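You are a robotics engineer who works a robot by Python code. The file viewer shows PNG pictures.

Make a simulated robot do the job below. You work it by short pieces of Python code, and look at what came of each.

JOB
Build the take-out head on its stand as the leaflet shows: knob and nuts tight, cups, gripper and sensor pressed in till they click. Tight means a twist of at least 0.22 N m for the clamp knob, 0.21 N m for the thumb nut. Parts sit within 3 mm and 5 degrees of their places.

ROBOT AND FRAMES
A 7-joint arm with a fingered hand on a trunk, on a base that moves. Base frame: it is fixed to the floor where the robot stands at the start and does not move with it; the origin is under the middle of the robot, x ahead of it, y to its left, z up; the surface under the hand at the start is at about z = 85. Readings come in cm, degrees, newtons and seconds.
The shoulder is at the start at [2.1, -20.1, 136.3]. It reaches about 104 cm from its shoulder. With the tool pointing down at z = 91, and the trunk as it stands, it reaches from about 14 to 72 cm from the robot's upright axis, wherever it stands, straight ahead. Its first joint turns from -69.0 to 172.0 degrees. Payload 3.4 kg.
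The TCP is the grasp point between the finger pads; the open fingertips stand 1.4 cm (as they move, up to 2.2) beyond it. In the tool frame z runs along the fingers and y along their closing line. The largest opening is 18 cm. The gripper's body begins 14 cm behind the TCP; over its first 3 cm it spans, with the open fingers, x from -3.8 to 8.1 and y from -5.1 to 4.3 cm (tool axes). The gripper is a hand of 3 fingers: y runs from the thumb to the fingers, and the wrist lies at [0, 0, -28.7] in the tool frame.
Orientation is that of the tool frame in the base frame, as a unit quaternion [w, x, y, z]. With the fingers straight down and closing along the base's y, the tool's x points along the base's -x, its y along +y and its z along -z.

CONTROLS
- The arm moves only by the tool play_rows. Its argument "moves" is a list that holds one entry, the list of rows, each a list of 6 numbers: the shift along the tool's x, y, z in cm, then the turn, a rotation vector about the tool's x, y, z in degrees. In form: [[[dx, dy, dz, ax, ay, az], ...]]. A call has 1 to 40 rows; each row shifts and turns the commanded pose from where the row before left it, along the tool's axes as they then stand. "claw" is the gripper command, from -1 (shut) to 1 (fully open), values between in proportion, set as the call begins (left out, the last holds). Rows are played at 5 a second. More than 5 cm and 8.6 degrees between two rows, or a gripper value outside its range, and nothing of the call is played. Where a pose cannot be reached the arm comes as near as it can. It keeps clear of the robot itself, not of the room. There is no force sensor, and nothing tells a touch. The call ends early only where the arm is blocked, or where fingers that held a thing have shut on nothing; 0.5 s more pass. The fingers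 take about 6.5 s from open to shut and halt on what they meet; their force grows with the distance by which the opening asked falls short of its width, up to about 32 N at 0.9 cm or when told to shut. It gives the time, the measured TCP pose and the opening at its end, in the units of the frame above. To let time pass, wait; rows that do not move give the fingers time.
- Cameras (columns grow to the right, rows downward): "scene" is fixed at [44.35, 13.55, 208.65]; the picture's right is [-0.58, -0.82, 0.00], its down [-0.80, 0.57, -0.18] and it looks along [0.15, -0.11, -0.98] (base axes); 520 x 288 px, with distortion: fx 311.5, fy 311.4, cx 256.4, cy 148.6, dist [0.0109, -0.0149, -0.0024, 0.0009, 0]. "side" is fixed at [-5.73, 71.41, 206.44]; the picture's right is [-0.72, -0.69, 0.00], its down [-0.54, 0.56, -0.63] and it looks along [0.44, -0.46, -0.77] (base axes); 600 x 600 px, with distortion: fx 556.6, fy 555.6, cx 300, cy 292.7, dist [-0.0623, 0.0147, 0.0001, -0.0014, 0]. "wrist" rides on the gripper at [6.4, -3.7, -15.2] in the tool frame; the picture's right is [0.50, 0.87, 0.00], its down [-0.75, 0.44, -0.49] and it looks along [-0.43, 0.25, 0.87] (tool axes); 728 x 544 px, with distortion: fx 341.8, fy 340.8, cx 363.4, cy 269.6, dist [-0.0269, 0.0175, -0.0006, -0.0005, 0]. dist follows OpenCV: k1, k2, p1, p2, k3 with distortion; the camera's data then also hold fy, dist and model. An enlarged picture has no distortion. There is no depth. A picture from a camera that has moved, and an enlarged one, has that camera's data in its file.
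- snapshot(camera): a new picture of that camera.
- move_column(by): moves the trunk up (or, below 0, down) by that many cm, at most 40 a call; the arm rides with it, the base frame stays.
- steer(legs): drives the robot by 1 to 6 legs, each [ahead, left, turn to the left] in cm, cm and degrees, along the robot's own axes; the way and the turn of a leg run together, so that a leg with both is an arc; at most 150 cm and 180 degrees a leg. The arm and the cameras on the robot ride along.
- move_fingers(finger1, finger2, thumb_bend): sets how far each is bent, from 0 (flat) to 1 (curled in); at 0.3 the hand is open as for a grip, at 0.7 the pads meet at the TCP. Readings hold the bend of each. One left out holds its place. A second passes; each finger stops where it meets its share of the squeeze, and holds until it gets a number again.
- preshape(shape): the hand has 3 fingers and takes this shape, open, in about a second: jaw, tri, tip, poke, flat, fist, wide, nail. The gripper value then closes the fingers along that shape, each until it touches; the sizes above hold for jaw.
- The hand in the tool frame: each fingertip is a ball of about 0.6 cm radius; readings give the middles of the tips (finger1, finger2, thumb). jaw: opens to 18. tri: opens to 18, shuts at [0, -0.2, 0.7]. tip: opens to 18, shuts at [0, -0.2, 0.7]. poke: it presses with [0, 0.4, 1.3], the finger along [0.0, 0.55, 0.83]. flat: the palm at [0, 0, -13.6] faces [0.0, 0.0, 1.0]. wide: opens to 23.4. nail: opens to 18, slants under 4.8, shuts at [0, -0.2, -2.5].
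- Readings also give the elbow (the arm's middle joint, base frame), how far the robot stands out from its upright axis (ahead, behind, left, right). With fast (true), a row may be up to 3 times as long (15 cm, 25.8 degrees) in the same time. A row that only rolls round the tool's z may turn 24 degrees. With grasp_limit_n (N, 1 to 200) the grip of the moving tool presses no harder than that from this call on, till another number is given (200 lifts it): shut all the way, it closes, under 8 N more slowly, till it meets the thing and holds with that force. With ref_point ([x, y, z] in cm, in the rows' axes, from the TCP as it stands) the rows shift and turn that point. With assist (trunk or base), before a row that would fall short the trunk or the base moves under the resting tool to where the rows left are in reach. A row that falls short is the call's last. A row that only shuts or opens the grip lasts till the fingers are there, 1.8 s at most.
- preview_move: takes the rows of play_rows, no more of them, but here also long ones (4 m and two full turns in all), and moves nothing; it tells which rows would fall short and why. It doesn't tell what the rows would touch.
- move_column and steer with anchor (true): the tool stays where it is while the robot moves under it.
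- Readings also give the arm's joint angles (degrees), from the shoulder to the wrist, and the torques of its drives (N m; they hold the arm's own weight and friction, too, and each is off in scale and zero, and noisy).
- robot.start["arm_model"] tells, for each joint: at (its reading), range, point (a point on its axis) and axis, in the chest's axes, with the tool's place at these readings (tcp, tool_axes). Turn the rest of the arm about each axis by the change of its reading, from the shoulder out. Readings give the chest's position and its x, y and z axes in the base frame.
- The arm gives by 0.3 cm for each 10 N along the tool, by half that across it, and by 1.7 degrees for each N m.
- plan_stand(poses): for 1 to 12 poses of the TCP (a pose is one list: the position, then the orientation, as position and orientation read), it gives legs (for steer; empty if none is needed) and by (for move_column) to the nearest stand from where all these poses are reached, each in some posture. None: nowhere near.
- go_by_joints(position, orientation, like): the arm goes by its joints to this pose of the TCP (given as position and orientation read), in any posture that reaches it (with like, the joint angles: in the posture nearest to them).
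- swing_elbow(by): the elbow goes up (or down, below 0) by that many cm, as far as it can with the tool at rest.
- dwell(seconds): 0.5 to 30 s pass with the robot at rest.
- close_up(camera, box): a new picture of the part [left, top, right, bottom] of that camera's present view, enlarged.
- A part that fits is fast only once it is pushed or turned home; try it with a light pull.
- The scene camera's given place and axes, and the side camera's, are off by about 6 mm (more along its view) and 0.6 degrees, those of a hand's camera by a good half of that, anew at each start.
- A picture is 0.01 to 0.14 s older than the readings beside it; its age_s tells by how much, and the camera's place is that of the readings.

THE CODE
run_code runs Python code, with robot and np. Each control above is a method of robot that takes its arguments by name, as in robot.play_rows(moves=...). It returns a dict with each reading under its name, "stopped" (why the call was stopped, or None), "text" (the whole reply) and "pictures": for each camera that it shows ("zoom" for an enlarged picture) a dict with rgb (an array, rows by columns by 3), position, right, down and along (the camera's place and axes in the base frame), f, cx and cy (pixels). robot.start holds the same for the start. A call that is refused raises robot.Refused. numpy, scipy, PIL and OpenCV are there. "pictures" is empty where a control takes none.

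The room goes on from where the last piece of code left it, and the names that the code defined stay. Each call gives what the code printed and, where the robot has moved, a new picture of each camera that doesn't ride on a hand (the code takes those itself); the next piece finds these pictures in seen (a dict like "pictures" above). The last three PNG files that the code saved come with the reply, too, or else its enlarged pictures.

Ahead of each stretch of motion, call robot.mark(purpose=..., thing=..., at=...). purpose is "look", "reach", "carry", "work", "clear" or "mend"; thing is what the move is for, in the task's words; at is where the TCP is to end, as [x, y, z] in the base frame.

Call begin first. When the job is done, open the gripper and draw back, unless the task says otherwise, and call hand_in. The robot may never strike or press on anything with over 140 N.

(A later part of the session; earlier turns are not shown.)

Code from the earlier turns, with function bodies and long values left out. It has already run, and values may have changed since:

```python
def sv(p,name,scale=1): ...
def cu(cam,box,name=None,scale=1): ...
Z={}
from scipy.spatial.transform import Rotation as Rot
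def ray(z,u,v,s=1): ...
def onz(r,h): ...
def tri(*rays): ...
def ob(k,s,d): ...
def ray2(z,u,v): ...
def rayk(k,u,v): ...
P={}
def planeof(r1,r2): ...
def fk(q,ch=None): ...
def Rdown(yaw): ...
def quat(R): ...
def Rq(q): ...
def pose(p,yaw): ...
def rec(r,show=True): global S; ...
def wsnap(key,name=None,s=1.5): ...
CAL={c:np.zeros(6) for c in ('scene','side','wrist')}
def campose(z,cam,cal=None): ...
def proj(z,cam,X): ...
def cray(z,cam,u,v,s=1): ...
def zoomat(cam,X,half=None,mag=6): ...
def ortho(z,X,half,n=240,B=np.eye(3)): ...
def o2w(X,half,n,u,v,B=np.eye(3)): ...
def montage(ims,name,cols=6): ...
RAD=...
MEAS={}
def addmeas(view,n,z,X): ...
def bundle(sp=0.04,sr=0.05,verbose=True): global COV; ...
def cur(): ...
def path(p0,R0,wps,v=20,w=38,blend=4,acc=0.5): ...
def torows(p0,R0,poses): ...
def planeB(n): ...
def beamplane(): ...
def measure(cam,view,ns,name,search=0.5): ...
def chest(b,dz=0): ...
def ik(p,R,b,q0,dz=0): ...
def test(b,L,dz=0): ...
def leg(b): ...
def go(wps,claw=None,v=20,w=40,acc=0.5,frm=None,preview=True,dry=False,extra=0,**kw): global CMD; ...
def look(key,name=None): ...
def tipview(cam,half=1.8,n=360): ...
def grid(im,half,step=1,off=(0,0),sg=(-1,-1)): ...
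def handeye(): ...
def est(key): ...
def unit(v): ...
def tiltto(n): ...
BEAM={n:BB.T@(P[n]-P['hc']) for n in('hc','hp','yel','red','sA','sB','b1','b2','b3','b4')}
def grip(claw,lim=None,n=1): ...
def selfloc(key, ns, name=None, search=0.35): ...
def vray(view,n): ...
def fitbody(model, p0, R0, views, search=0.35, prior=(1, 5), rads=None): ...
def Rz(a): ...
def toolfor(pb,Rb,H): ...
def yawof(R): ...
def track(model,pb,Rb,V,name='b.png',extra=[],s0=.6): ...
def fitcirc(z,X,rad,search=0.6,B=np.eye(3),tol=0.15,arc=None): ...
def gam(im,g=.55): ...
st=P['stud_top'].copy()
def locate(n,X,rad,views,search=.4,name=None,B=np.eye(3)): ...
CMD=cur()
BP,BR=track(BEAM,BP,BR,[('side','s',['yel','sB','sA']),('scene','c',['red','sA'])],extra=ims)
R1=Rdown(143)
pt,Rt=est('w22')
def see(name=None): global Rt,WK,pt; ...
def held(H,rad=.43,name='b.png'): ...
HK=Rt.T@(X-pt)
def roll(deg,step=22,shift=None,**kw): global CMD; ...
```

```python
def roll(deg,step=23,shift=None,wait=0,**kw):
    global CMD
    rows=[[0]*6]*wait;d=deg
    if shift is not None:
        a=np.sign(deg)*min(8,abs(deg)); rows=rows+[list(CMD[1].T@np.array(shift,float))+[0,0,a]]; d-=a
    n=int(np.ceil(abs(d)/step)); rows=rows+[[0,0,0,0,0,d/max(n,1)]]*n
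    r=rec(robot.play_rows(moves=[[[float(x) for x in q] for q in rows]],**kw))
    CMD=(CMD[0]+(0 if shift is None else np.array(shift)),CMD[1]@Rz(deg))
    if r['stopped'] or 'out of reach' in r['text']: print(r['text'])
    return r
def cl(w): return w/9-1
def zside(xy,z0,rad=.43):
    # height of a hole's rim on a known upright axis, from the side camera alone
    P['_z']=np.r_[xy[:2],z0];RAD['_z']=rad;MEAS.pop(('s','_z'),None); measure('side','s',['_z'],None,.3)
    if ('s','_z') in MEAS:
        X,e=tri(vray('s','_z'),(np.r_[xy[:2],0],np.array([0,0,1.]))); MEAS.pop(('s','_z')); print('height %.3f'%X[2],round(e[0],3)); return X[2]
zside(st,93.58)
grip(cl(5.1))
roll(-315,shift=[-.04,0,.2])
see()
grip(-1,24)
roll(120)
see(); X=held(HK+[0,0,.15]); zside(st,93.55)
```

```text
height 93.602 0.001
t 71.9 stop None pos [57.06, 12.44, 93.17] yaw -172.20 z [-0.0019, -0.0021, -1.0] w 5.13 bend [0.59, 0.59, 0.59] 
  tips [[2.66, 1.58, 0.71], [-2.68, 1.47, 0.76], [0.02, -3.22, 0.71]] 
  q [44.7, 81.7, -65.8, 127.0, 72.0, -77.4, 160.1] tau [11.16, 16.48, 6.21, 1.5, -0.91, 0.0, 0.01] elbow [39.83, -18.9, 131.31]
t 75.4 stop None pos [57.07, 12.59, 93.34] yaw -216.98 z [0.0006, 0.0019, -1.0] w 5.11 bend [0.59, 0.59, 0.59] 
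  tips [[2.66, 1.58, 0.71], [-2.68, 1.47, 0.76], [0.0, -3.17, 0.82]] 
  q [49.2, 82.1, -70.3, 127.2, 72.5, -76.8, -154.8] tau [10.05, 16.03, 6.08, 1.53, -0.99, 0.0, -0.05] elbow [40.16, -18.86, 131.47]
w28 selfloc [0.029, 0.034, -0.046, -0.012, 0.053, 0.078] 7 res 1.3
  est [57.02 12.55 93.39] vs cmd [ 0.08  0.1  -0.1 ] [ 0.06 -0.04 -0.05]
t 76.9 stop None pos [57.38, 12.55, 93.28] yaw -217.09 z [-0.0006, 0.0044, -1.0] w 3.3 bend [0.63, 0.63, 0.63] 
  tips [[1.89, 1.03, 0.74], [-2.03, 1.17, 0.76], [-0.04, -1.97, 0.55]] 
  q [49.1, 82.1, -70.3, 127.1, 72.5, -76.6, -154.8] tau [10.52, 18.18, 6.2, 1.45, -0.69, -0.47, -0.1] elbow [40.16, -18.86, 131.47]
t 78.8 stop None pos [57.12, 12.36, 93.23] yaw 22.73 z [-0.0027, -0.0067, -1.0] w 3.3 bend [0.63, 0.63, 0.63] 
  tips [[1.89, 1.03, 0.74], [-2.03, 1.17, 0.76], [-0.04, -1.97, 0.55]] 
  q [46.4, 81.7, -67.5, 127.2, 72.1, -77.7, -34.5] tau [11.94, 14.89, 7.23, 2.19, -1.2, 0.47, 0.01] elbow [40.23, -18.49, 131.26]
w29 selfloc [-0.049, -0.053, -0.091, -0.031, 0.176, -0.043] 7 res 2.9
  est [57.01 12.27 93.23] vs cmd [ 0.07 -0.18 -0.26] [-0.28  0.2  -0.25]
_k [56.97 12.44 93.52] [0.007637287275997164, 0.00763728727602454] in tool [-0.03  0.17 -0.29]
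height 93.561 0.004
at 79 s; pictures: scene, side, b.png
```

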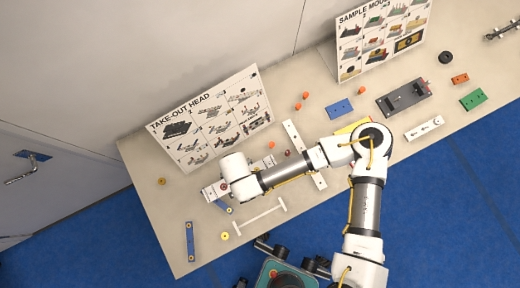

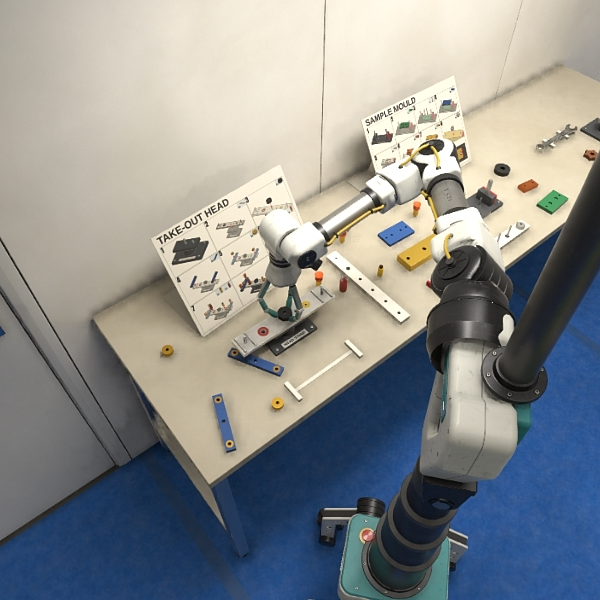

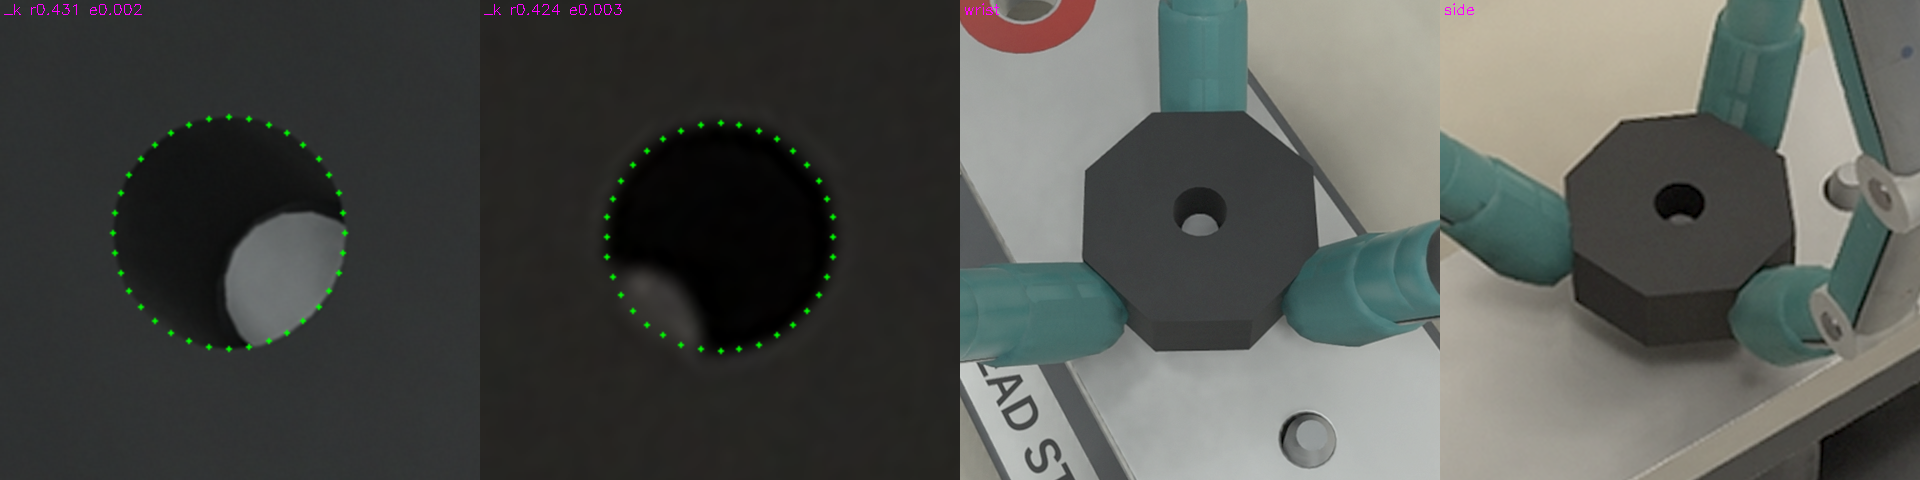

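```python
r=roll(105)
if r['joint torques'][6]<0.2: r=roll(90)
see(); X=held(HK); zside(st,93.5)
```

```text
t 80.4 stop None pos [56.82, 12.49, 93.37] yaw -82.30 z [-0.007, -0.0019, -1.0] w 3.31 bend [0.63, 0.63, 0.63] 
  tips [[1.91, 1.03, 0.69], [-2.01, 1.09, 0.68], [0.02, -2.13, 0.62]] 
  q [44.7, 81.5, -65.7, 127.1, 72.3, -77.7, 70.4] tau [13.06, 18.95, 7.72, -0.02, -2.29, -0.06, 0.08] elbow [39.91, -18.74, 131.27]
t 81.8 stop None pos [57.13, 12.54, 93.18] yaw -171.98 z [-0.0019, -0.0021, -1.0] w 3.3 bend [0.63, 0.63, 0.63] 
  tips [[1.91, 1.03, 0.69], [-2.01, 1.09, 0.68], [0.02, -2.13, 0.62]] 
  q [47.2, 81.8, -68.3, 127.1, 72.3, -77.2, 160.2] tau [10.74, 19.76, 6.82, 1.26, -1.1, -0.7, 0.08] elbow [40.19, -18.66, 131.02]
w30 selfloc [0.007, -0.039, 0.016, 0.026, -0.049, -0.13] 9 res 2.2
  est [57.   12.59 93.18] vs cmd [ 0.06  0.14 -0.31] [0.03 0.16 0.05]
_k [56.97 12.44 93.46] [0.005627896925971841, 0.005627896925973506] in tool [-0.05  0.15 -0.28]
height 93.491 0.002
at 82 s; pictures: scene, side, b.png
```

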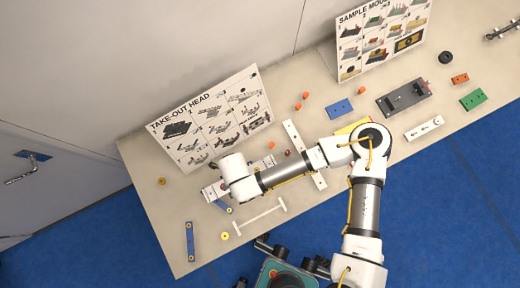

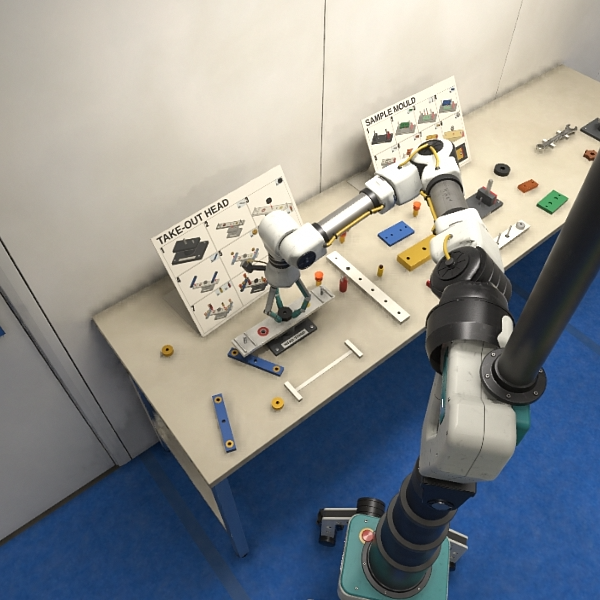

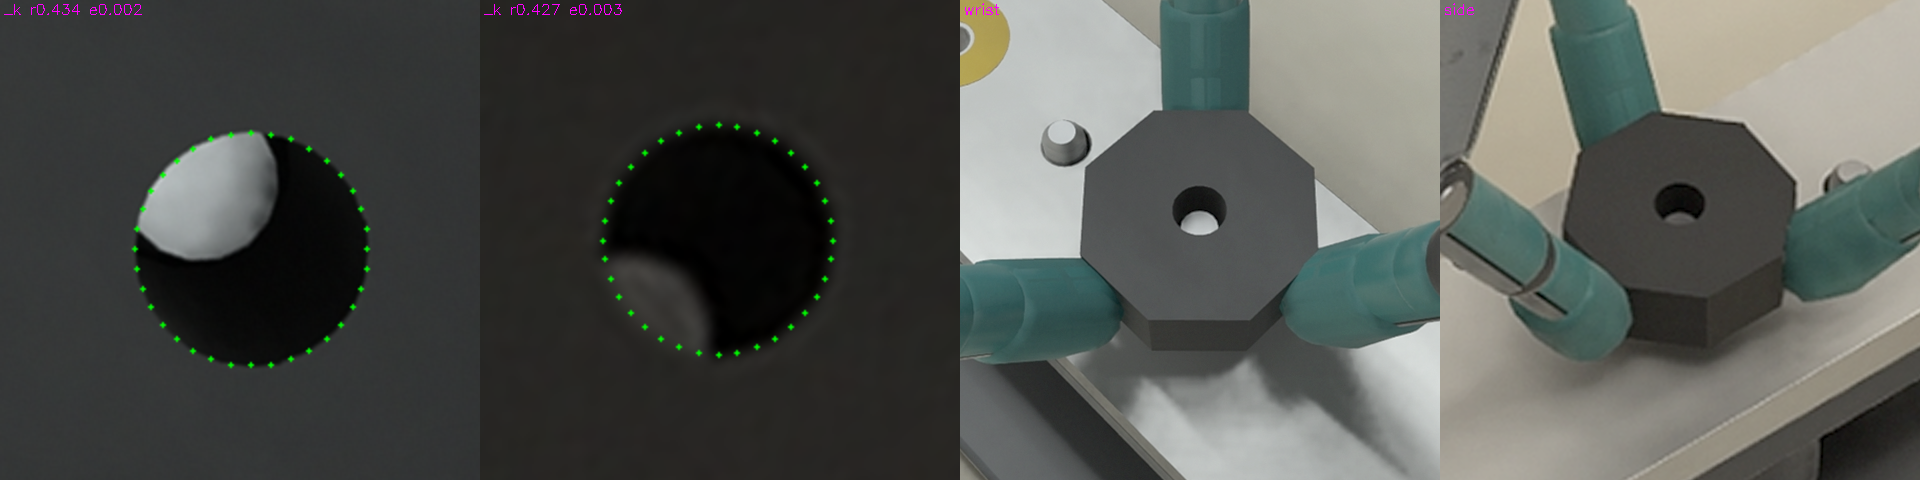

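```python
grip(cl(5.1)); see(); CMD=(pt,CMD[1])
roll(-315,shift=np.r_[st[:2],93.4]-pt)
grip(-1,24)
tot=0
for a in (100,70,50,40,30,25):
    r=roll(a); tot+=a; zside(st,93.45)
    if r['joint torques'][6]>0.2: break
print(tot); see(); X=held(HK)
```

```text
t 82.9 stop None pos [57.05, 12.39, 93.49] yaw -172.09 z [-0.0019, -0.0021, -1.0] w 5.13 bend [0.59, 0.59, 0.58] 
  tips [[2.88, 1.59, 0.64], [-2.64, 1.66, 0.77], [0.01, -3.16, 0.67]] 
  q [47.4, 81.9, -68.2, 127.2, 72.7, -77.4, 160.1] tau [10.93, 15.62, 6.46, 1.01, -0.94, -0.03, -0.05] elbow [39.7, -18.65, 130.96]
w31 selfloc [0.078, -0.015, -0.012, 0.009, -0.069, 0.004] 9 res 1.5
  est [56.98 12.42 93.41] vs cmd [ 0.04 -0.04 -0.08] [ 0.    0.24 -0.1 ]
t 86.5 stop None pos [57.0, 12.38, 93.45] yaw -216.83 z [-0.0032, -0.0032, -1.0] w 5.14 bend [0.59, 0.59, 0.58] 
  tips [[2.88, 1.59, 0.64], [-2.64, 1.66, 0.77], [0.01, -3.16, 0.67]] 
  q [53.0, 82.1, -74.4, 127.2, 72.7, -76.5, -154.8] tau [10.97, 15.3, 6.47, 0.88, -0.87, 0.06, -0.04] elbow [40.03, -18.45, 132.03]
t 88.1 stop None pos [57.07, 12.36, 93.35] yaw -216.98 z [-0.0013, -0.0038, -1.0] w 3.59 bend [0.63, 0.63, 0.62] 
  tips [[1.88, 1.08, 0.69], [-1.93, 1.01, 0.65], [0.06, -2.3, 0.58]] 
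  q [52.9, 82.1, -74.4, 127.1, 72.7, -76.5, -154.6] tau [11.18, 14.12, 6.22, 1.45, -0.86, -0.12, 0.0] elbow [40.03, -18.45, 132.03]
t 89.7 stop None pos [57.1, 12.36, 93.39] yaw 43.07 z [-0.0011, -0.0026, -1.0] w 3.59 bend [0.63, 0.63, 0.62] 
  tips [[1.88, 1.08, 0.69], [-1.95, 1.17, 0.71], [0.06, -2.3, 0.58]] 
  q [48.3, 81.9, -69.5, 127.2, 72.3, -77.1, -54.8] tau [11.42, 14.89, 7.03, 1.55, -1.33, 0.33, 0.05] elbow [39.69, -18.62, 131.63]
height 93.459 0.002
t 91.1 stop None pos [56.9, 12.55, 93.21] yaw -26.82 z [-0.0039, 0.0009, -1.0] w 3.6 bend [0.63, 0.63, 0.62] 
  tips [[1.88, 1.08, 0.69], [-1.88, 1.08, 0.73], [0.06, -2.3, 0.58]] 
  q [45.1, 81.7, -66.1, 127.3, 72.1, -77.4, 15.1] tau [12.88, 18.36, 7.89, 1.37, -1.96, 0.35, 0.08] elbow [40.21, -18.7, 131.11]
height 93.435 0.003
t 92.3 stop None pos [57.03, 12.57, 93.2] yaw -77.09 z [0.0044, -0.0009, -1.0] w 3.53 bend [0.63, 0.63, 0.62] 
  tips [[1.86, 1.17, 0.64], [-1.88, 1.08, 0.73], [0.06, -2.3, 0.58]] 
  q [44.0, 81.6, -65.4, 127.5, 71.3, -77.4, 65.7] tau [13.09, 18.77, 7.95, 0.99, -2.07, 0.08, 0.1] elbow [40.21, -18.7, 131.11]
height 93.415 0.002
t 93.4 stop None pos [57.16, 12.6, 93.26] yaw -117.07 z [0.0027, -0.0007, -1.0] w 3.53 bend [0.63, 0.63, 0.62] 
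  tips [[1.85, 1.06, 0.72], [-1.88, 1.08, 0.73], [0.06, -2.3, 0.58]] 
  q [42.2, 81.3, -63.3, 127.2, 71.5, -77.9, 105.3] tau [11.88, 20.58, 7.44, 1.31, -1.27, -0.24, 0.06] elbow [39.58, -18.83, 130.96]
height 93.402 0.002
t 94.3 stop None pos [57.21, 12.55, 93.25] yaw -146.90 z [-0.0013, -0.0025, -1.0] w 3.56 bend [0.63, 0.63, 0.62] 
  tips [[1.85, 1.06, 0.72], [-1.88, 1.08, 0.73], [0.03, -2.27, 0.64]] 
  q [46.8, 81.7, -67.8, 127.1, 72.3, -77.3, 135.1] tau [11.55, 18.75, 7.31, 0.85, -1.41, -0.41, 0.07] elbow [39.91, -18.59, 131.16]
height 93.391 0.002
t 95.3 stop None pos [57.2, 12.56, 93.24] yaw -171.98 z [0.002, 0.0001, -1.0] w 3.55 bend [0.63, 0.63, 0.62] 
  tips [[1.85, 1.06, 0.72], [-1.92, 1.21, 0.73], [0.07, -2.22, 0.6]] 
  q [45.5, 81.8, -66.6, 127.4, 71.8, -77.2, 160.4] tau [11.93, 17.71, 7.05, 1.96, -1.15, -0.06, 0.08] elbow [39.68, -18.98, 131.31]
height 93.379 0.001
315
w32 selfloc [0.013, -0.068, -0.029, -0.046, -0.032, -0.071] 9 res 1.6
  est [57.01 12.48 93.25] vs cmd [ 0.05  0.02 -0.15] [ 0.06 -0.08 -0.12]
_k [56.97 12.44 93.36] [0.00812696958842699, 0.008126969588446567] in tool [-0.04  0.03 -0.11]
at 95 s; pictures: scene, side, b.png
```

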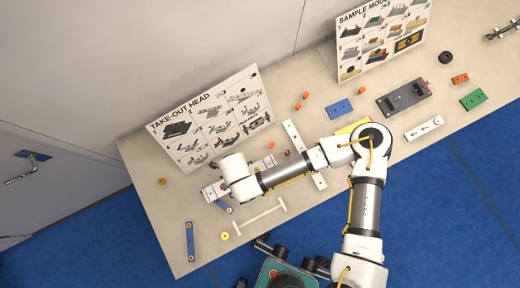

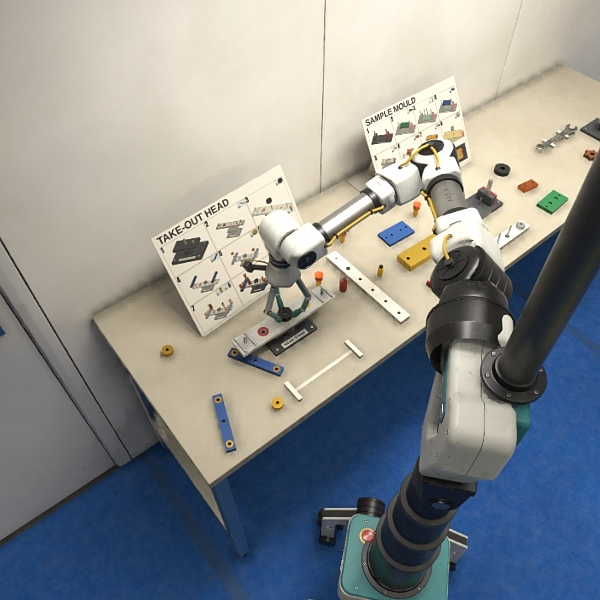

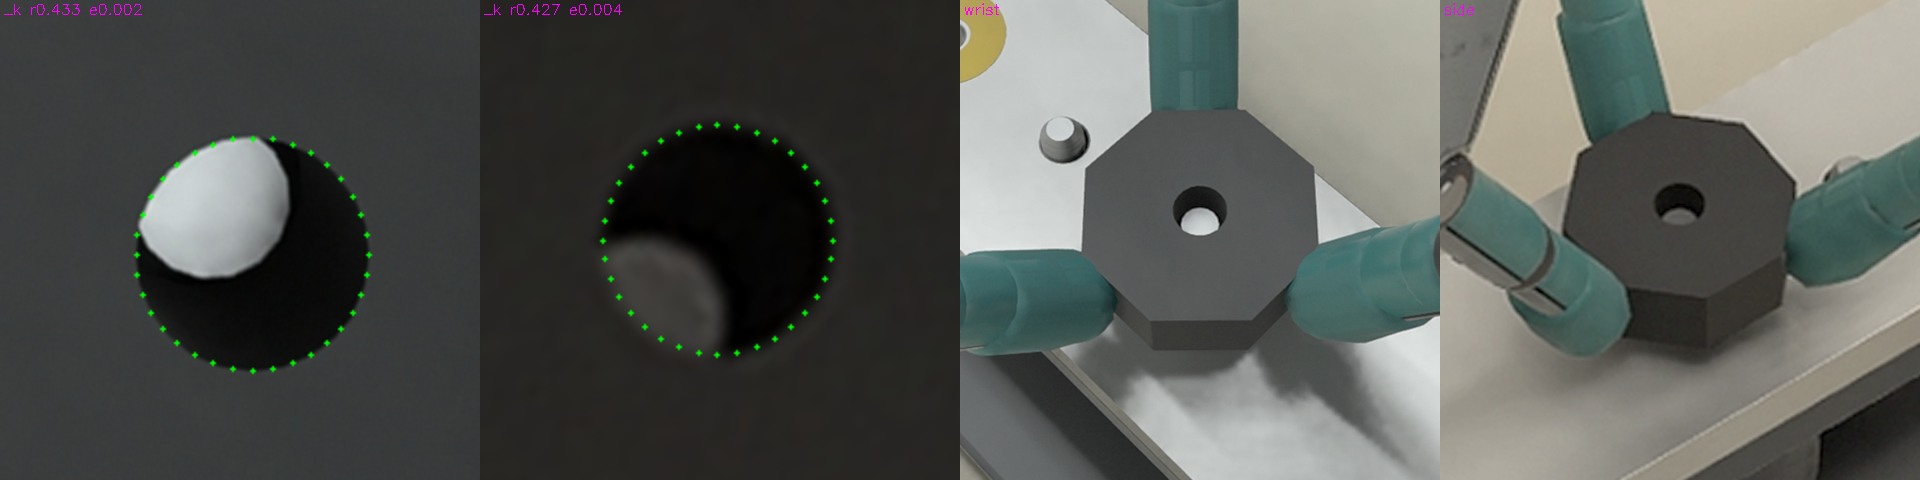

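```python
grip(cl(5.1)); see(); CMD=(pt,CMD[1])
roll(-315,shift=np.r_[st[:2],93.33]-pt)
grip(-1,24)
tot=0
for a in (70,65,60,60,60):
    r=roll(a); tot+=a; zside(st,93.35)
    if r['joint torques'][6]>0.2: break
print(tot); see(); X=held(HK)
```

```text
t 96.6 stop None pos [57.08, 12.51, 93.46] yaw -171.98 z [0.0019, 0.0021, -1.0] w 5.17 bend [0.59, 0.59, 0.58] 
  tips [[2.72, 1.55, 0.71], [-2.88, 1.56, 0.61], [0.06, -3.24, 0.73]] 
  q [45.6, 81.8, -66.5, 127.3, 72.1, -77.4, 160.3] tau [10.1, 17.35, 6.3, 0.82, -0.91, 0.11, -0.07] elbow [39.68, -18.98, 131.31]
w33 selfloc [0.084, -0.011, -0.023, -0.073, -0.197, -0.026] 9 res 3.3
  est [56.99 12.53 93.41] vs cmd [0.04 0.07 0.01] [ 0.11 -0.04 -0.11]
t 100.1 stop None pos [57.09, 12.45, 93.36] yaw -216.83 z [-0.0038, 0.0013, -1.0] w 5.18 bend [0.59, 0.59, 0.58] 
  tips [[2.72, 1.55, 0.71], [-2.88, 1.56, 0.61], [0.06, -3.24, 0.73]] 
  q [49.3, 82.0, -70.7, 127.2, 72.5, -76.8, -155.0] tau [10.46, 16.31, 6.05, 1.1, -0.87, 0.05, -0.07] elbow [39.96, -18.47, 131.73]
t 101.4 stop None pos [57.13, 12.34, 93.24] yaw -216.98 z [-0.0025, -0.0013, -1.0] w 3.63 bend [0.63, 0.63, 0.62] 
  tips [[1.85, 0.98, 0.67], [-1.86, 1.12, 0.74], [0.02, -2.23, 0.63]] 
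  q [49.3, 82.0, -70.7, 127.1, 72.4, -76.8, -154.8] tau [10.15, 14.92, 6.16, 1.66, -0.34, -0.1, 0.03] elbow [40.14, -18.75, 131.46]
t 102.8 stop None pos [56.97, 12.33, 93.18] yaw 72.91 z [-0.0028, 0.0004, -1.0] w 3.64 bend [0.63, 0.63, 0.62] 
  tips [[1.85, 0.98, 0.67], [-1.88, 1.23, 0.76], [0.02, -2.23, 0.63]] 
  q [49.4, 82.0, -70.8, 127.1, 72.5, -76.7, -84.8] tau [11.08, 14.79, 6.74, 2.17, -0.96, 0.4, 0.04] elbow [40.14, -18.75, 131.46]
height 93.358 0.002
t 104.0 stop None pos [56.94, 12.47, 93.25] yaw 7.91 z [0.0, 0.0, -1.0] w 3.64 bend [0.63, 0.63, 0.62] 
  tips [[1.88, 1.12, 0.58], [-1.88, 1.09, 0.73], [0.02, -2.23, 0.63]] 
  q [46.3, 82.0, -67.7, 127.3, 72.1, -77.0, -19.8] tau [11.88, 17.44, 7.31, 0.53, -1.73, 0.06, 0.05] elbow [40.0, -18.66, 131.22]
height 93.333 0.002
t 105.1 stop None pos [57.16, 12.49, 93.23] yaw -51.80 z [0.0, 0.0, -1.0] w 3.59 bend [0.63, 0.63, 0.62] 
  tips [[1.92, 0.88, 0.59], [-1.81, 1.29, 0.75], [0.02, -2.23, 0.63]] 
  q [50.9, 82.4, -72.5, 127.5, 72.3, -76.3, 40.2] tau [12.13, 18.26, 7.45, 0.96, -1.57, -0.29, 0.39] elbow [40.16, -18.61, 131.5]
height 93.320 0.001
195
w34 selfloc [0.054, -0.048, 0.083, 0.019, 0.061, -0.078] 5 res 1.4
  est [56.95 12.43 93.19] vs cmd [-0.01 -0.03 -0.14] [ 0.09 -0.09  0.25]
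_k [56.97 12.44 93.27] [0.009209014203949293, 0.009209014203946852] in tool [-0.01  0.02 -0.08]
at 105 s; pictures: scene, side, b.png
```

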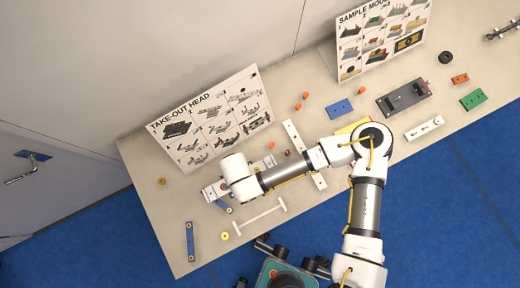

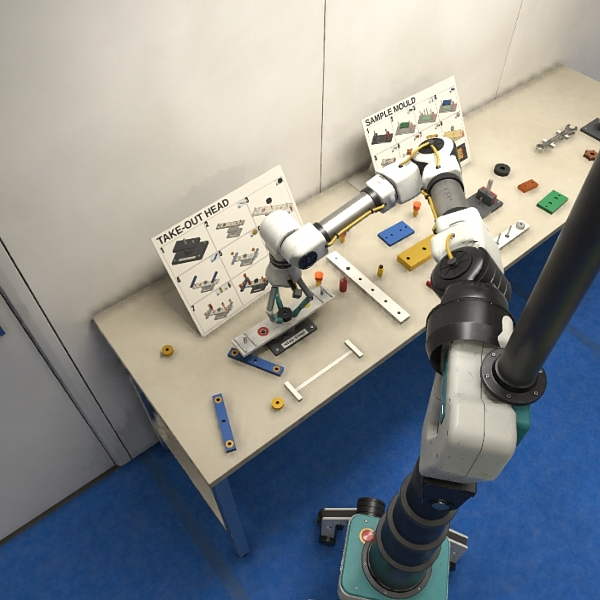

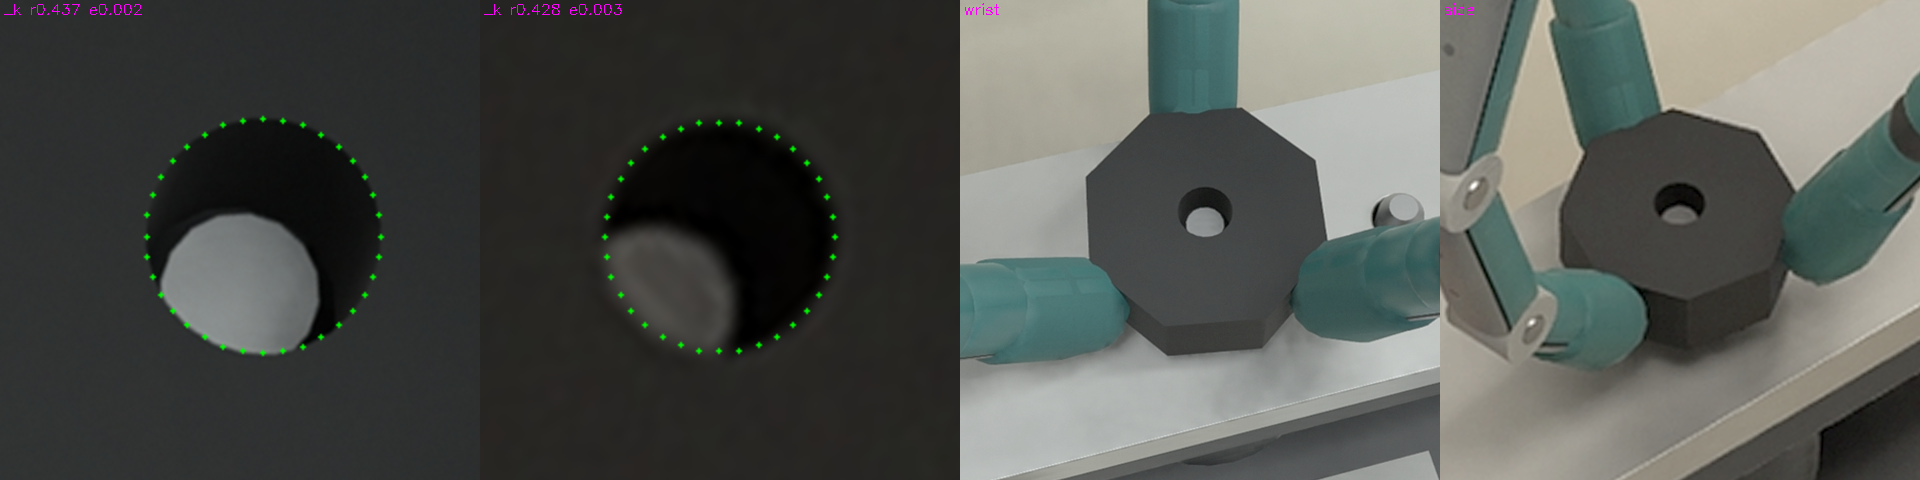

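```python
roll(6)
robot.mark(purpose='clear',thing='clamp knob',at=(pt+[0,0,5]).tolist())
grip(cl(5.4)); see('a.png'); zside(st,93.32)
BP,BR=track(BEAM,BP,BR,[('side','s',['red','yel','sB','sA']),('scene','c',['red','sA']),('wrist',WK,['red','yel'])])
for n in('red','yel','sA','sB'): P['B'+n]=BP+BR@BEAM[n]; print(n,P['B'+n])
for n in('armd','armc','arme','brm1','brmc','brm2','nut1','nut2'): print(n,P[n])
X=BP+BR@[-12.5,0,0]
montage([(c,grid(ortho(zoomat(c,X),X,3.5,560,BR),3.5,.5)) for c in('scene','side')],'c.png')
```

```text
t 105.7 stop None pos [57.17, 12.52, 93.23] yaw -57.39 z [-0.0008, 0.0027, -1.0] w 3.57 bend [0.63, 0.63, 0.62] 
  tips [[1.92, 0.88, 0.59], [-1.79, 1.24, 0.7], [0.02, -2.23, 0.63]] 
  q [50.7, 82.3, -72.1, 127.4, 72.4, -76.4, 45.8] tau [12.48, 16.84, 7.91, 0.65, -1.85, -0.07, 0.46] elbow [40.15, -18.53, 131.53]
t 106.9 stop None pos [57.02, 12.29, 93.29] yaw -57.80 z [0.001, 0.0018, -1.0] w 5.39 bend [0.58, 0.58, 0.58] 
  tips [[2.95, 1.62, 0.64], [-2.87, 1.69, 0.72], [0.02, -3.33, 0.65]] 
  q [50.8, 82.4, -72.0, 127.3, 72.6, -76.5, 46.1] tau [10.09, 14.82, 5.92, 1.21, -0.86, -0.02, -0.02] elbow [39.64, -18.79, 131.6]
w35 selfloc [0.005, -0.029, 0.1, 0.034, 0.001, -0.09] 6 res 1.7
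  est [57.04 12.36 93.32] vs cmd [ 0.08 -0.09 -0.01] [ 0.12 -0.06  0.14]
height 93.328 0.002
rejected s _yel 1.1531210424695066 0.01899329318600653
body shift [-0.0, 0.0, 0.0, 0.006, 0.035, 0.004] res 0.7
pose [56.96 12.49 91.18] yaw -97.61 n [0.0001, 0.0013, 1.0]
red [57.88 19.43 91.21]
yel [56.03  5.55 91.22]
sA [58.61 24.88 93.89]
sB [55.3   0.1  93.92]
armd [61.01 27.01 86.45]
armc [55.36 24.99 86.42]
arme [49.71 22.98 86.45]
brm1 [53.77 38.95 86.45]
brmc [48.48 41.79 86.42]
brm2 [43.2  44.63 86.45]
nut1 [74.18 38.63 86.83]
nut2 [42.62 29.64 86.83]
at 107 s; pictures: scene, side, a.png, b.png, c.png
```

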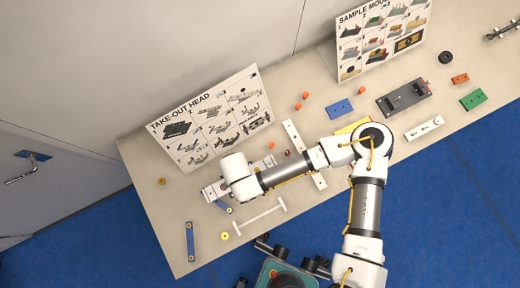

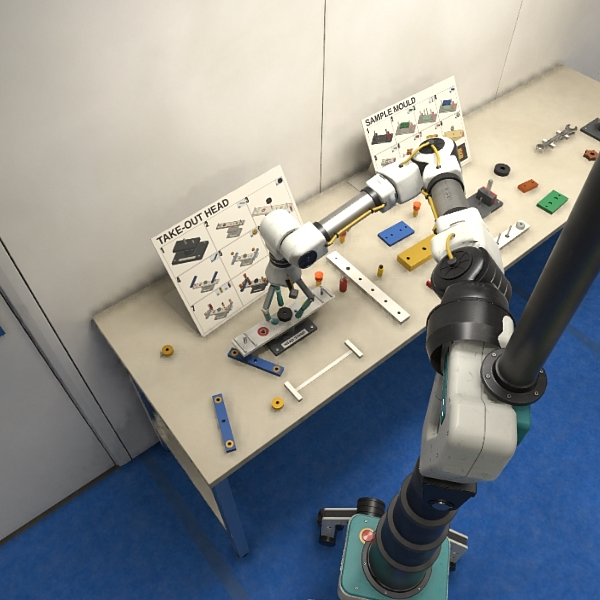

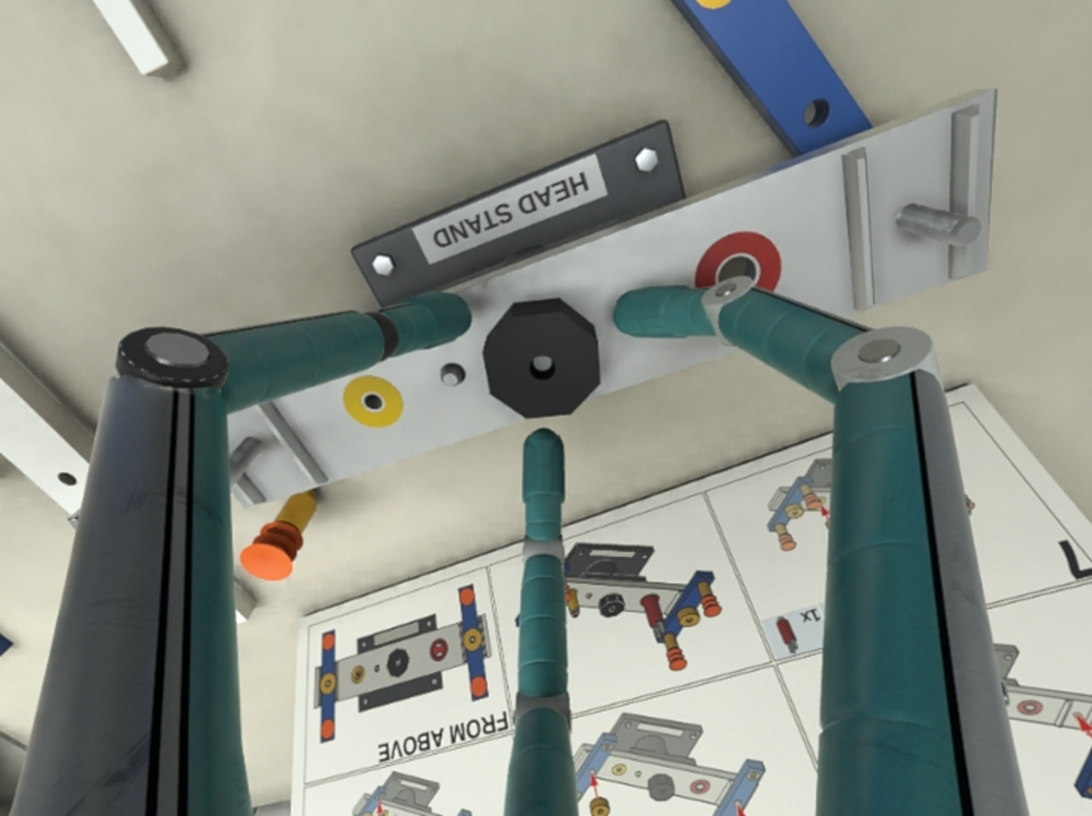

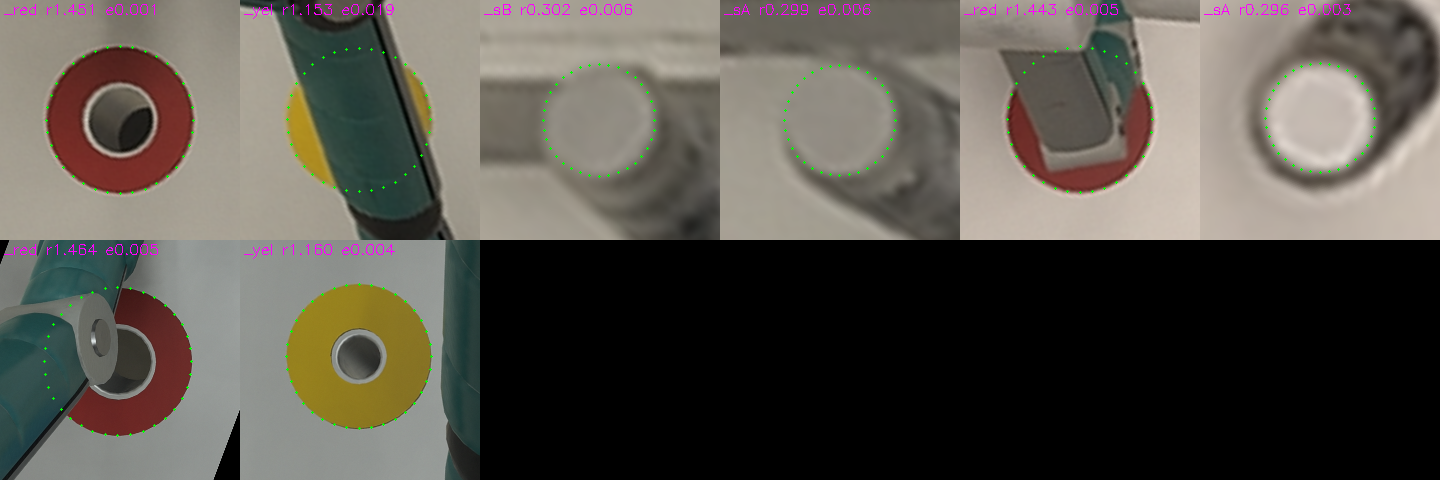

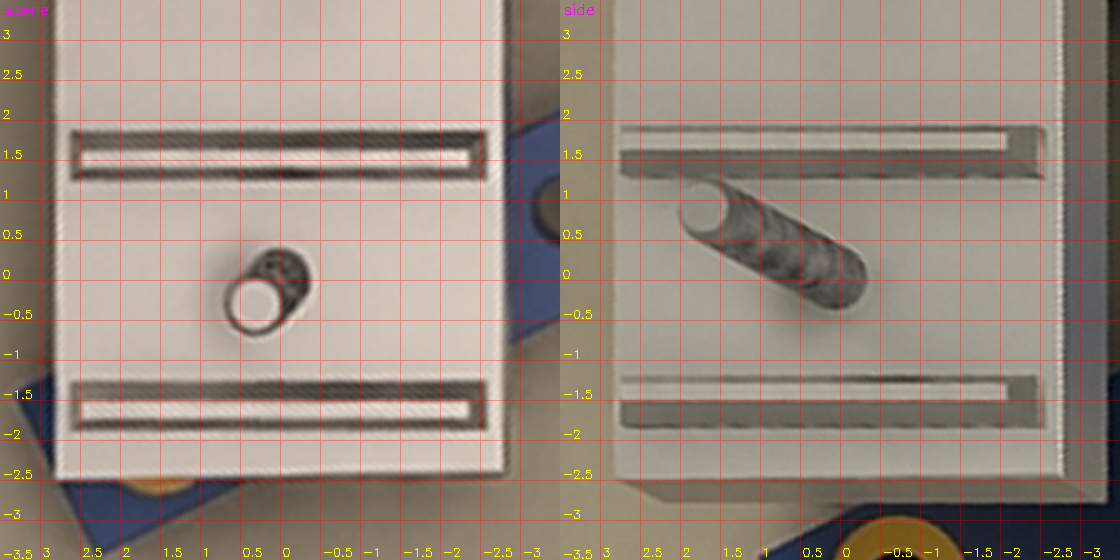

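```python
def tooltray(key,u,v,s=1.5):
    z=Z[key]; x,y=ray2(z,(u+.5)/s-.5,(v+.5)/s-.5); t,Rr=handeye()
    return t+Rr@CAL['wrist'][:3], unit(Rr@Rot.from_rotvec(np.radians(CAL['wrist'][3:])).as_matrix()@[x,y,1])
e1=np.array([.866,.5,0]);n1=np.array([.5,-.866,0])
for k,r,L in[('w0',9.6,[(967,338),(884,223)]),('w4',5.75,[(951,340),(800,261)]),('w19',3.55,[(881,351),(731,287)]),('w20',2.2,[(833,361),(688,305)])]:
    out=[]
    for u,v in L:
        o,d=tooltray(k,u,v); X=o+d*(0.85-o@n1)/(d@n1); out.append((round(X@e1,2),round(X[2],2)))
    print(r,out)
def profile(cam,X,half=3.6,n=576,z=None):
    z=z or zoomat(cam,X,half*1.1); o,Rc=campose(z,cam); h=unit(np.r_[(o-X)[:2],0]); B=np.array([[0,0,1.],np.cross(h,[0,0,1.]),h]).T
    return grid(ortho(z,X,half,n,B),half,.5,(X[2]-TZ,0))
TZ=P['brmc'][2]-1.2
P['grip']=(P['jaw1']+P['jaw2'])/2
for n in('cup1','cup2','cup3','cup4','grip','sens'): print(n,P[n],P[n][2]-TZ)
z=dict(Z['s2'],cam='side')
montage([(n,profile('side',np.r_[P[n][:2],TZ+3.3],z=z if n!='grip' else None)) for n in('cup1','grip','sens')],'a.png')
montage([(n,profile('wrist',np.r_[P[n][:2],TZ+3.3])) for n in('cup1',)],'b.png')
```

```text
9.6 [(np.float64(7.59), np.float64(-8.29)), (np.float64(9.08), np.float64(-3.6))]
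5.75 [(np.float64(7.44), np.float64(-8.18)), (np.float64(7.34), np.float64(-3.36))]
3.55 [(np.float64(6.7), np.float64(-7.73)), (np.float64(5.84), np.float64(-2.87))]
2.2 [(np.float64(6.09), np.float64(-7.43)), (np.float64(4.78), np.float64(-2.64))]
cup1 [60.97 -4.96 90.64] 5.414173746604291
cup2 [ 67.71 -22.8   90.64] 5.416124453113866
cup3 [ 69.83 -27.97  90.64] 5.4172675969633275
cup4 [ 58.6  -47.85  90.64] 5.416216359236529
grip [54.91 -8.47 91.98] 6.758754097054023
sens [ 50.82 -20.04  89.85] 4.624863356359654
at 107 s; pictures: a.png, b.png
```

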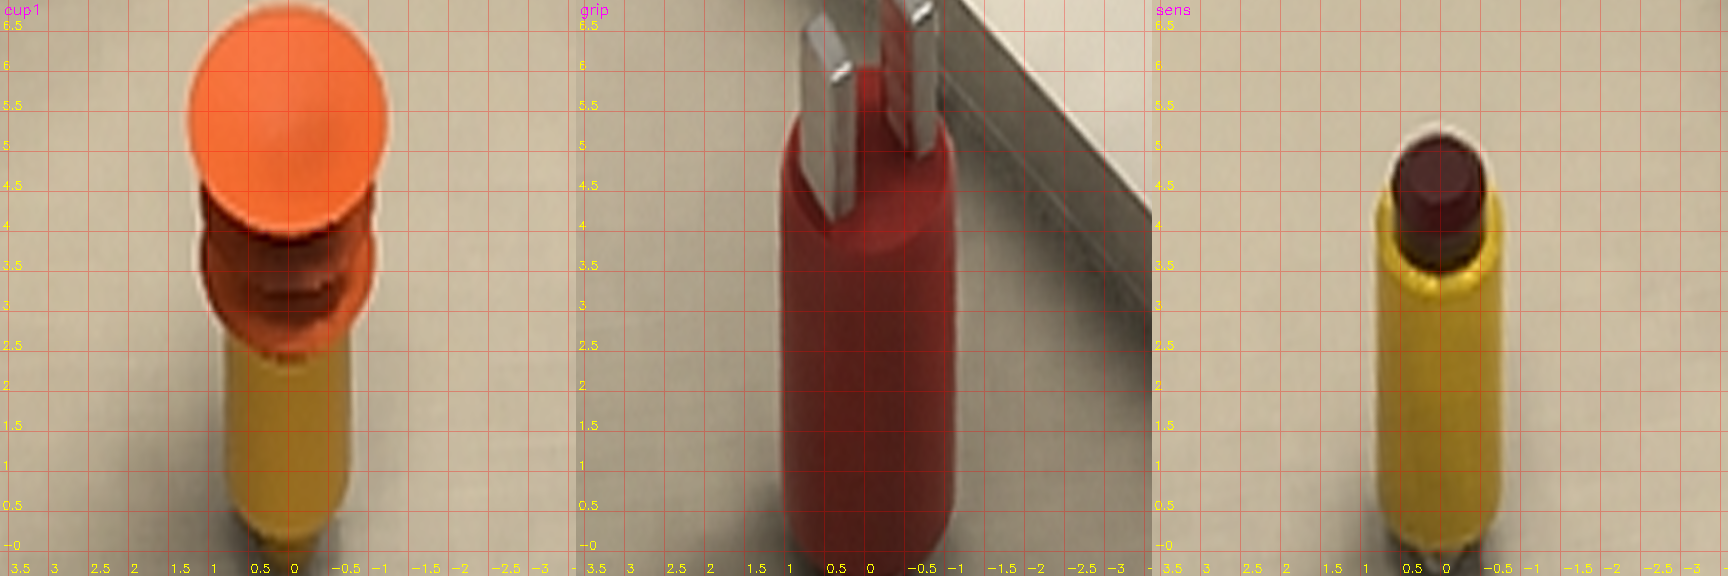

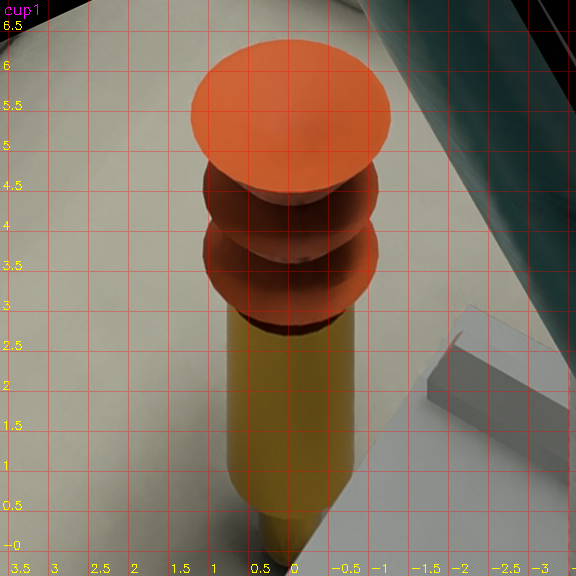

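```python
def handpts(r):
    rs=[0.65,1.3,2.2,3.55,5.75,9.6]
    D=np.array([np.interp(r,rs,[3.5,4.05,4.78,5.84,7.34,9.08]),np.interp(r,rs,[-2.3,-2.45,-2.64,-2.87,-3.36,-3.6])])
    K=np.array([np.interp(r,rs,[5.3,5.65,6.09,6.7,7.44,7.59]),np.interp(r,rs,[-7.1,-7.25,-7.43,-7.73,-8.18,-8.29])])
    T=np.array([r,.7]);Bs=np.array([3.5,-14.5]); L=[];rad=[]
    for a,b,r0,r1 in((T,D,.68,.9),(D,K,.9,.95),(K,Bs,.95,.95)):
        for s in np.linspace(0,1,12): L.append(a+(b-a)*s); rad.append(r0+(r1-r0)*min(1,s*2))
    L=np.array(L); Q=[np.c_[L[:,0]*np.cos(a),L[:,0]*np.sin(a),L[:,1]] for a in np.radians([30,150,270])]
    return np.vstack(Q+[[[7,-4,-16]]]),np.r_[rad*3,2]
def dbox(Q,c,R,h):
    q=np.abs((Q-c)@R)-h; return np.linalg.norm(np.maximum(q,0),axis=1)+np.minimum(q.max(1),0)
def dcyl(Q,xy,r,z0,z1):
    q=np.c_[np.linalg.norm(Q[:,:2]-xy[:2],axis=1)-r,np.abs(Q[:,2]-(z0+z1)/2)-(z1-z0)/2]; return np.linalg.norm(np.maximum(q,0),axis=1)+np.minimum(q.max(1),0)
BR0=Rz(yawof(BR))
OB={'beam':lambda Q:dbox(Q,BP-[0,0,.35],BR0,np.array([15,2.8,.8])),'foot':lambda Q:dbox(Q,np.r_[BP[:2],TZ+.4],BR0,np.array([6.8,5,.45])),'knob':lambda Q:dcyl(Q,st,2,91,93.35),
'sA':lambda Q:dcyl(Q,P['BsA'],.4,91,93.9),'sB':lambda Q:dcyl(Q,P['BsB'],.4,91,93.9),
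'armY':lambda Q:dbox(Q,BP+BR0@[12.5,0,.6],BR0,np.array([1.2,7.5,.62])),'armR':lambda Q:dbox(Q,BP+BR0@[-12.5,0,.6],BR0,np.array([1.2,7.5,.62])),
'nutY':lambda Q:dcyl(Q,P['BsB'],1.5,92,94.1),'nutR':lambda Q:dcyl(Q,P['BsA'],1.5,92,94.1),
'grip':lambda Q:dcyl(Q,P['grip'],1.1,TZ,TZ+6.7),'sens':lambda Q:dcyl(Q,P['sens'],.8,TZ,TZ+4.6),
'rack':lambda Q:dbox(Q,np.r_[(P['r3']+P['r4'])[:2]/2,TZ+.8],BR0,np.array([1.7,15.2,.82]))}
for n in('cup1','cup2','cup3','cup4'): OB[n]=lambda Q,n=n:np.minimum(dcyl(Q,P[n],1.25,P[n][2]-2,P[n][2]),dcyl(Q,P[n],.8,TZ,P[n][2]))
def clear(p,R,r,names):
    Q,rad=handpts(r);Q=Q@R.T+p; return {n:round(float((OB[n](Q)-rad).min()),2) for n in names}
def lean(t,az): return tiltto([np.sin(np.radians(t))*np.cos(np.radians(az)),np.sin(np.radians(t))*np.sin(np.radians(az)),np.cos(np.radians(t))]) if t else np.eye(3)
for h in(2.4,4.2):
  for t in(0,5,10,15,20,25):
    best=max(((min(clear(np.r_[P['cup1'][:2],TZ+h]+lean(t,az)@[0,0,.7],lean(t,az)@Rdown(y),2.15,['beam','armY','nutY','grip']).values()),y,az) for y in range(0,120,4) for az in(range(260,361,10) if t else[0])))
    print(h,t,best)
ua=unit(P['armd']-P['arme']); la=np.cross([0,0,1],ua); ya=np.degrees(np.arctan2(ua[1],ua[0]))
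for a in(3,3.5,4,4.5): print(a,clear(P['armc']-a*ua+.5*la,Rdown(ya),2.9,['beam','foot','sA','knob']))
```

```text
2.4 0 (0.41, 20, 0)
2.4 5 (0.7, 20, 340)
2.4 10 (0.87, 20, 330)
2.4 15 (1.02, 24, 350)
2.4 20 (1.26, 24, 340)
2.4 25 (1.43, 28, 350)
4.2 0 (0.16, 12, 0)
4.2 5 (0.34, 12, 300)
4.2 10 (0.48, 12, 310)
4.2 15 (0.63, 12, 320)
4.2 20 (0.8, 12, 330)
4.2 25 (0.99, 12, 340)
3 {'beam': -0.3, 'foot': 0.58, 'sA': 3.35, 'knob': 3.54}
3.5 {'beam': 0.12, 'foot': 0.41, 'sA': 3.49, 'knob': 3.58}
4 {'beam': 0.33, 'foot': 0.29, 'sA': 3.67, 'knob': 3.66}
4.5 {'beam': 0.63, 'foot': 0.39, 'sA': 3.89, 'knob': 3.77}
at 107 s; pictures: none, as the robot has not moved
```

```python
for t in(0,5,10,15):
    res=[]
    for y in range(0,40,2):
        for az in(range(260,361,20) if t else[0]):
            R=lean(t,az)@Rdown(y); p=np.r_[P['cup1'][:2],TZ+2.4]-R@[0,0,.7]
            res.append((min(min(clear(p+[0,0,dz],R,2.15,['beam','armY','nutY','grip']).values()) for dz in np.arange(0,7,.5)),y,az))
    print(t,max(res))
for dz in np.arange(0,7,.5):
    print(dz,[min(clear(np.r_[P['cup1'][:2],TZ+3.1+dz],Rdown(y),2.15,['beam','armY','nutY','grip']).values()) for y in range(0,32,4)])
Ra=Rdown(ya); pa=P['armc']-4.3*ua+.42*la; pa[2]=TZ+.72+.8
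print(pa,ya)
robot.mark(purpose='reach',thing='blue cross arm',at=pa.tolist())
go([(pt+[0,0,3.2],Rt),([50.3,19,96.5],Rdown(ya-15)),(pa+[-.6,0,8],Ra),(pa+[-.2,0,3.2],Ra)],frm=(pt,Rt),v=[8,14,12,8],claw=cl(4.6))
see('a.png')
```

```text
0 (0.09, 14, 0)
5 (0.29, 12, 280)
10 (0.44, 12, 300)
15 (0.61, 10, 280)
0.0 [-1.0, -0.68, -0.36, -0.03, 0.3, 0.41, 0.16, -0.13]
0.5 [-0.94, -0.63, -0.32, 0.01, 0.33, 0.22, -0.02, -0.26]
1.0 [-0.85, -0.56, -0.26, 0.05, 0.22, 0.02, -0.18, -0.43]
1.5 [-0.67, -0.43, -0.17, 0.11, 0.05, -0.17, -0.37, -0.56]
2.0 [-0.57, -0.33, -0.07, 0.18, -0.03, -0.26, -0.49, -0.71]
2.5 [-0.36, -0.18, 0.03, 0.2, -0.03, -0.26, -0.49, -0.72]
3.0 [-0.06, 0.05, 0.21, 0.2, -0.03, -0.26, -0.49, -0.72]
3.5 [0.27, 0.35, 0.44, 0.22, 0.0, -0.21, -0.42, -0.6]
4.0 [0.61, 0.67, 0.49, 0.3, 0.11, -0.08, -0.23, -0.34]
4.5 [0.95, 0.79, 0.62, 0.46, 0.3, 0.16, 0.05, -0.02]
5.0 [1.1, 0.95, 0.8, 0.67, 0.55, 0.44, 0.36, 0.31]
5.5 [1.27, 1.15, 1.03, 0.92, 0.83, 0.74, 0.68, 0.63]
6.0 [1.51, 1.4, 1.29, 1.2, 1.13, 1.06, 1.01, 0.96]
6.5 [1.82, 1.72, 1.64, 1.56, 1.49, 1.44, 1.4, 1.36]
[51.17 23.94 86.74] 19.640263601106543
t 110.9 stop None pos [51.07, 24.08, 89.95] yaw 19.34 z [0.0003, -0.002, -1.0] w 4.65 bend [0.6, 0.6, 0.6] 
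  tips [[2.64, 1.45, 0.81], [-2.55, 1.48, 0.7], [-0.02, -2.98, 0.71]] 
  q [49.2, 65.9, -74.6, 130.1, 63.0, -83.7, -13.9] tau [12.61, 12.26, 5.64, 2.43, -0.99, 0.06, 0.07] elbow [44.12, -11.15, 124.51]
  err [0.1  0.14 0.01] [-0.11 -0.02 -0.3 ]
w36 selfloc [0.027, -0.007, -0.005, -0.011, 0.011, -0.026] 7 res 0.9
  est [50.98 24.03 89.98] vs cmd [0.01 0.09 0.04] [ 0.    0.08 -0.25]
at 111 s; pictures: scene, side, a.png
```

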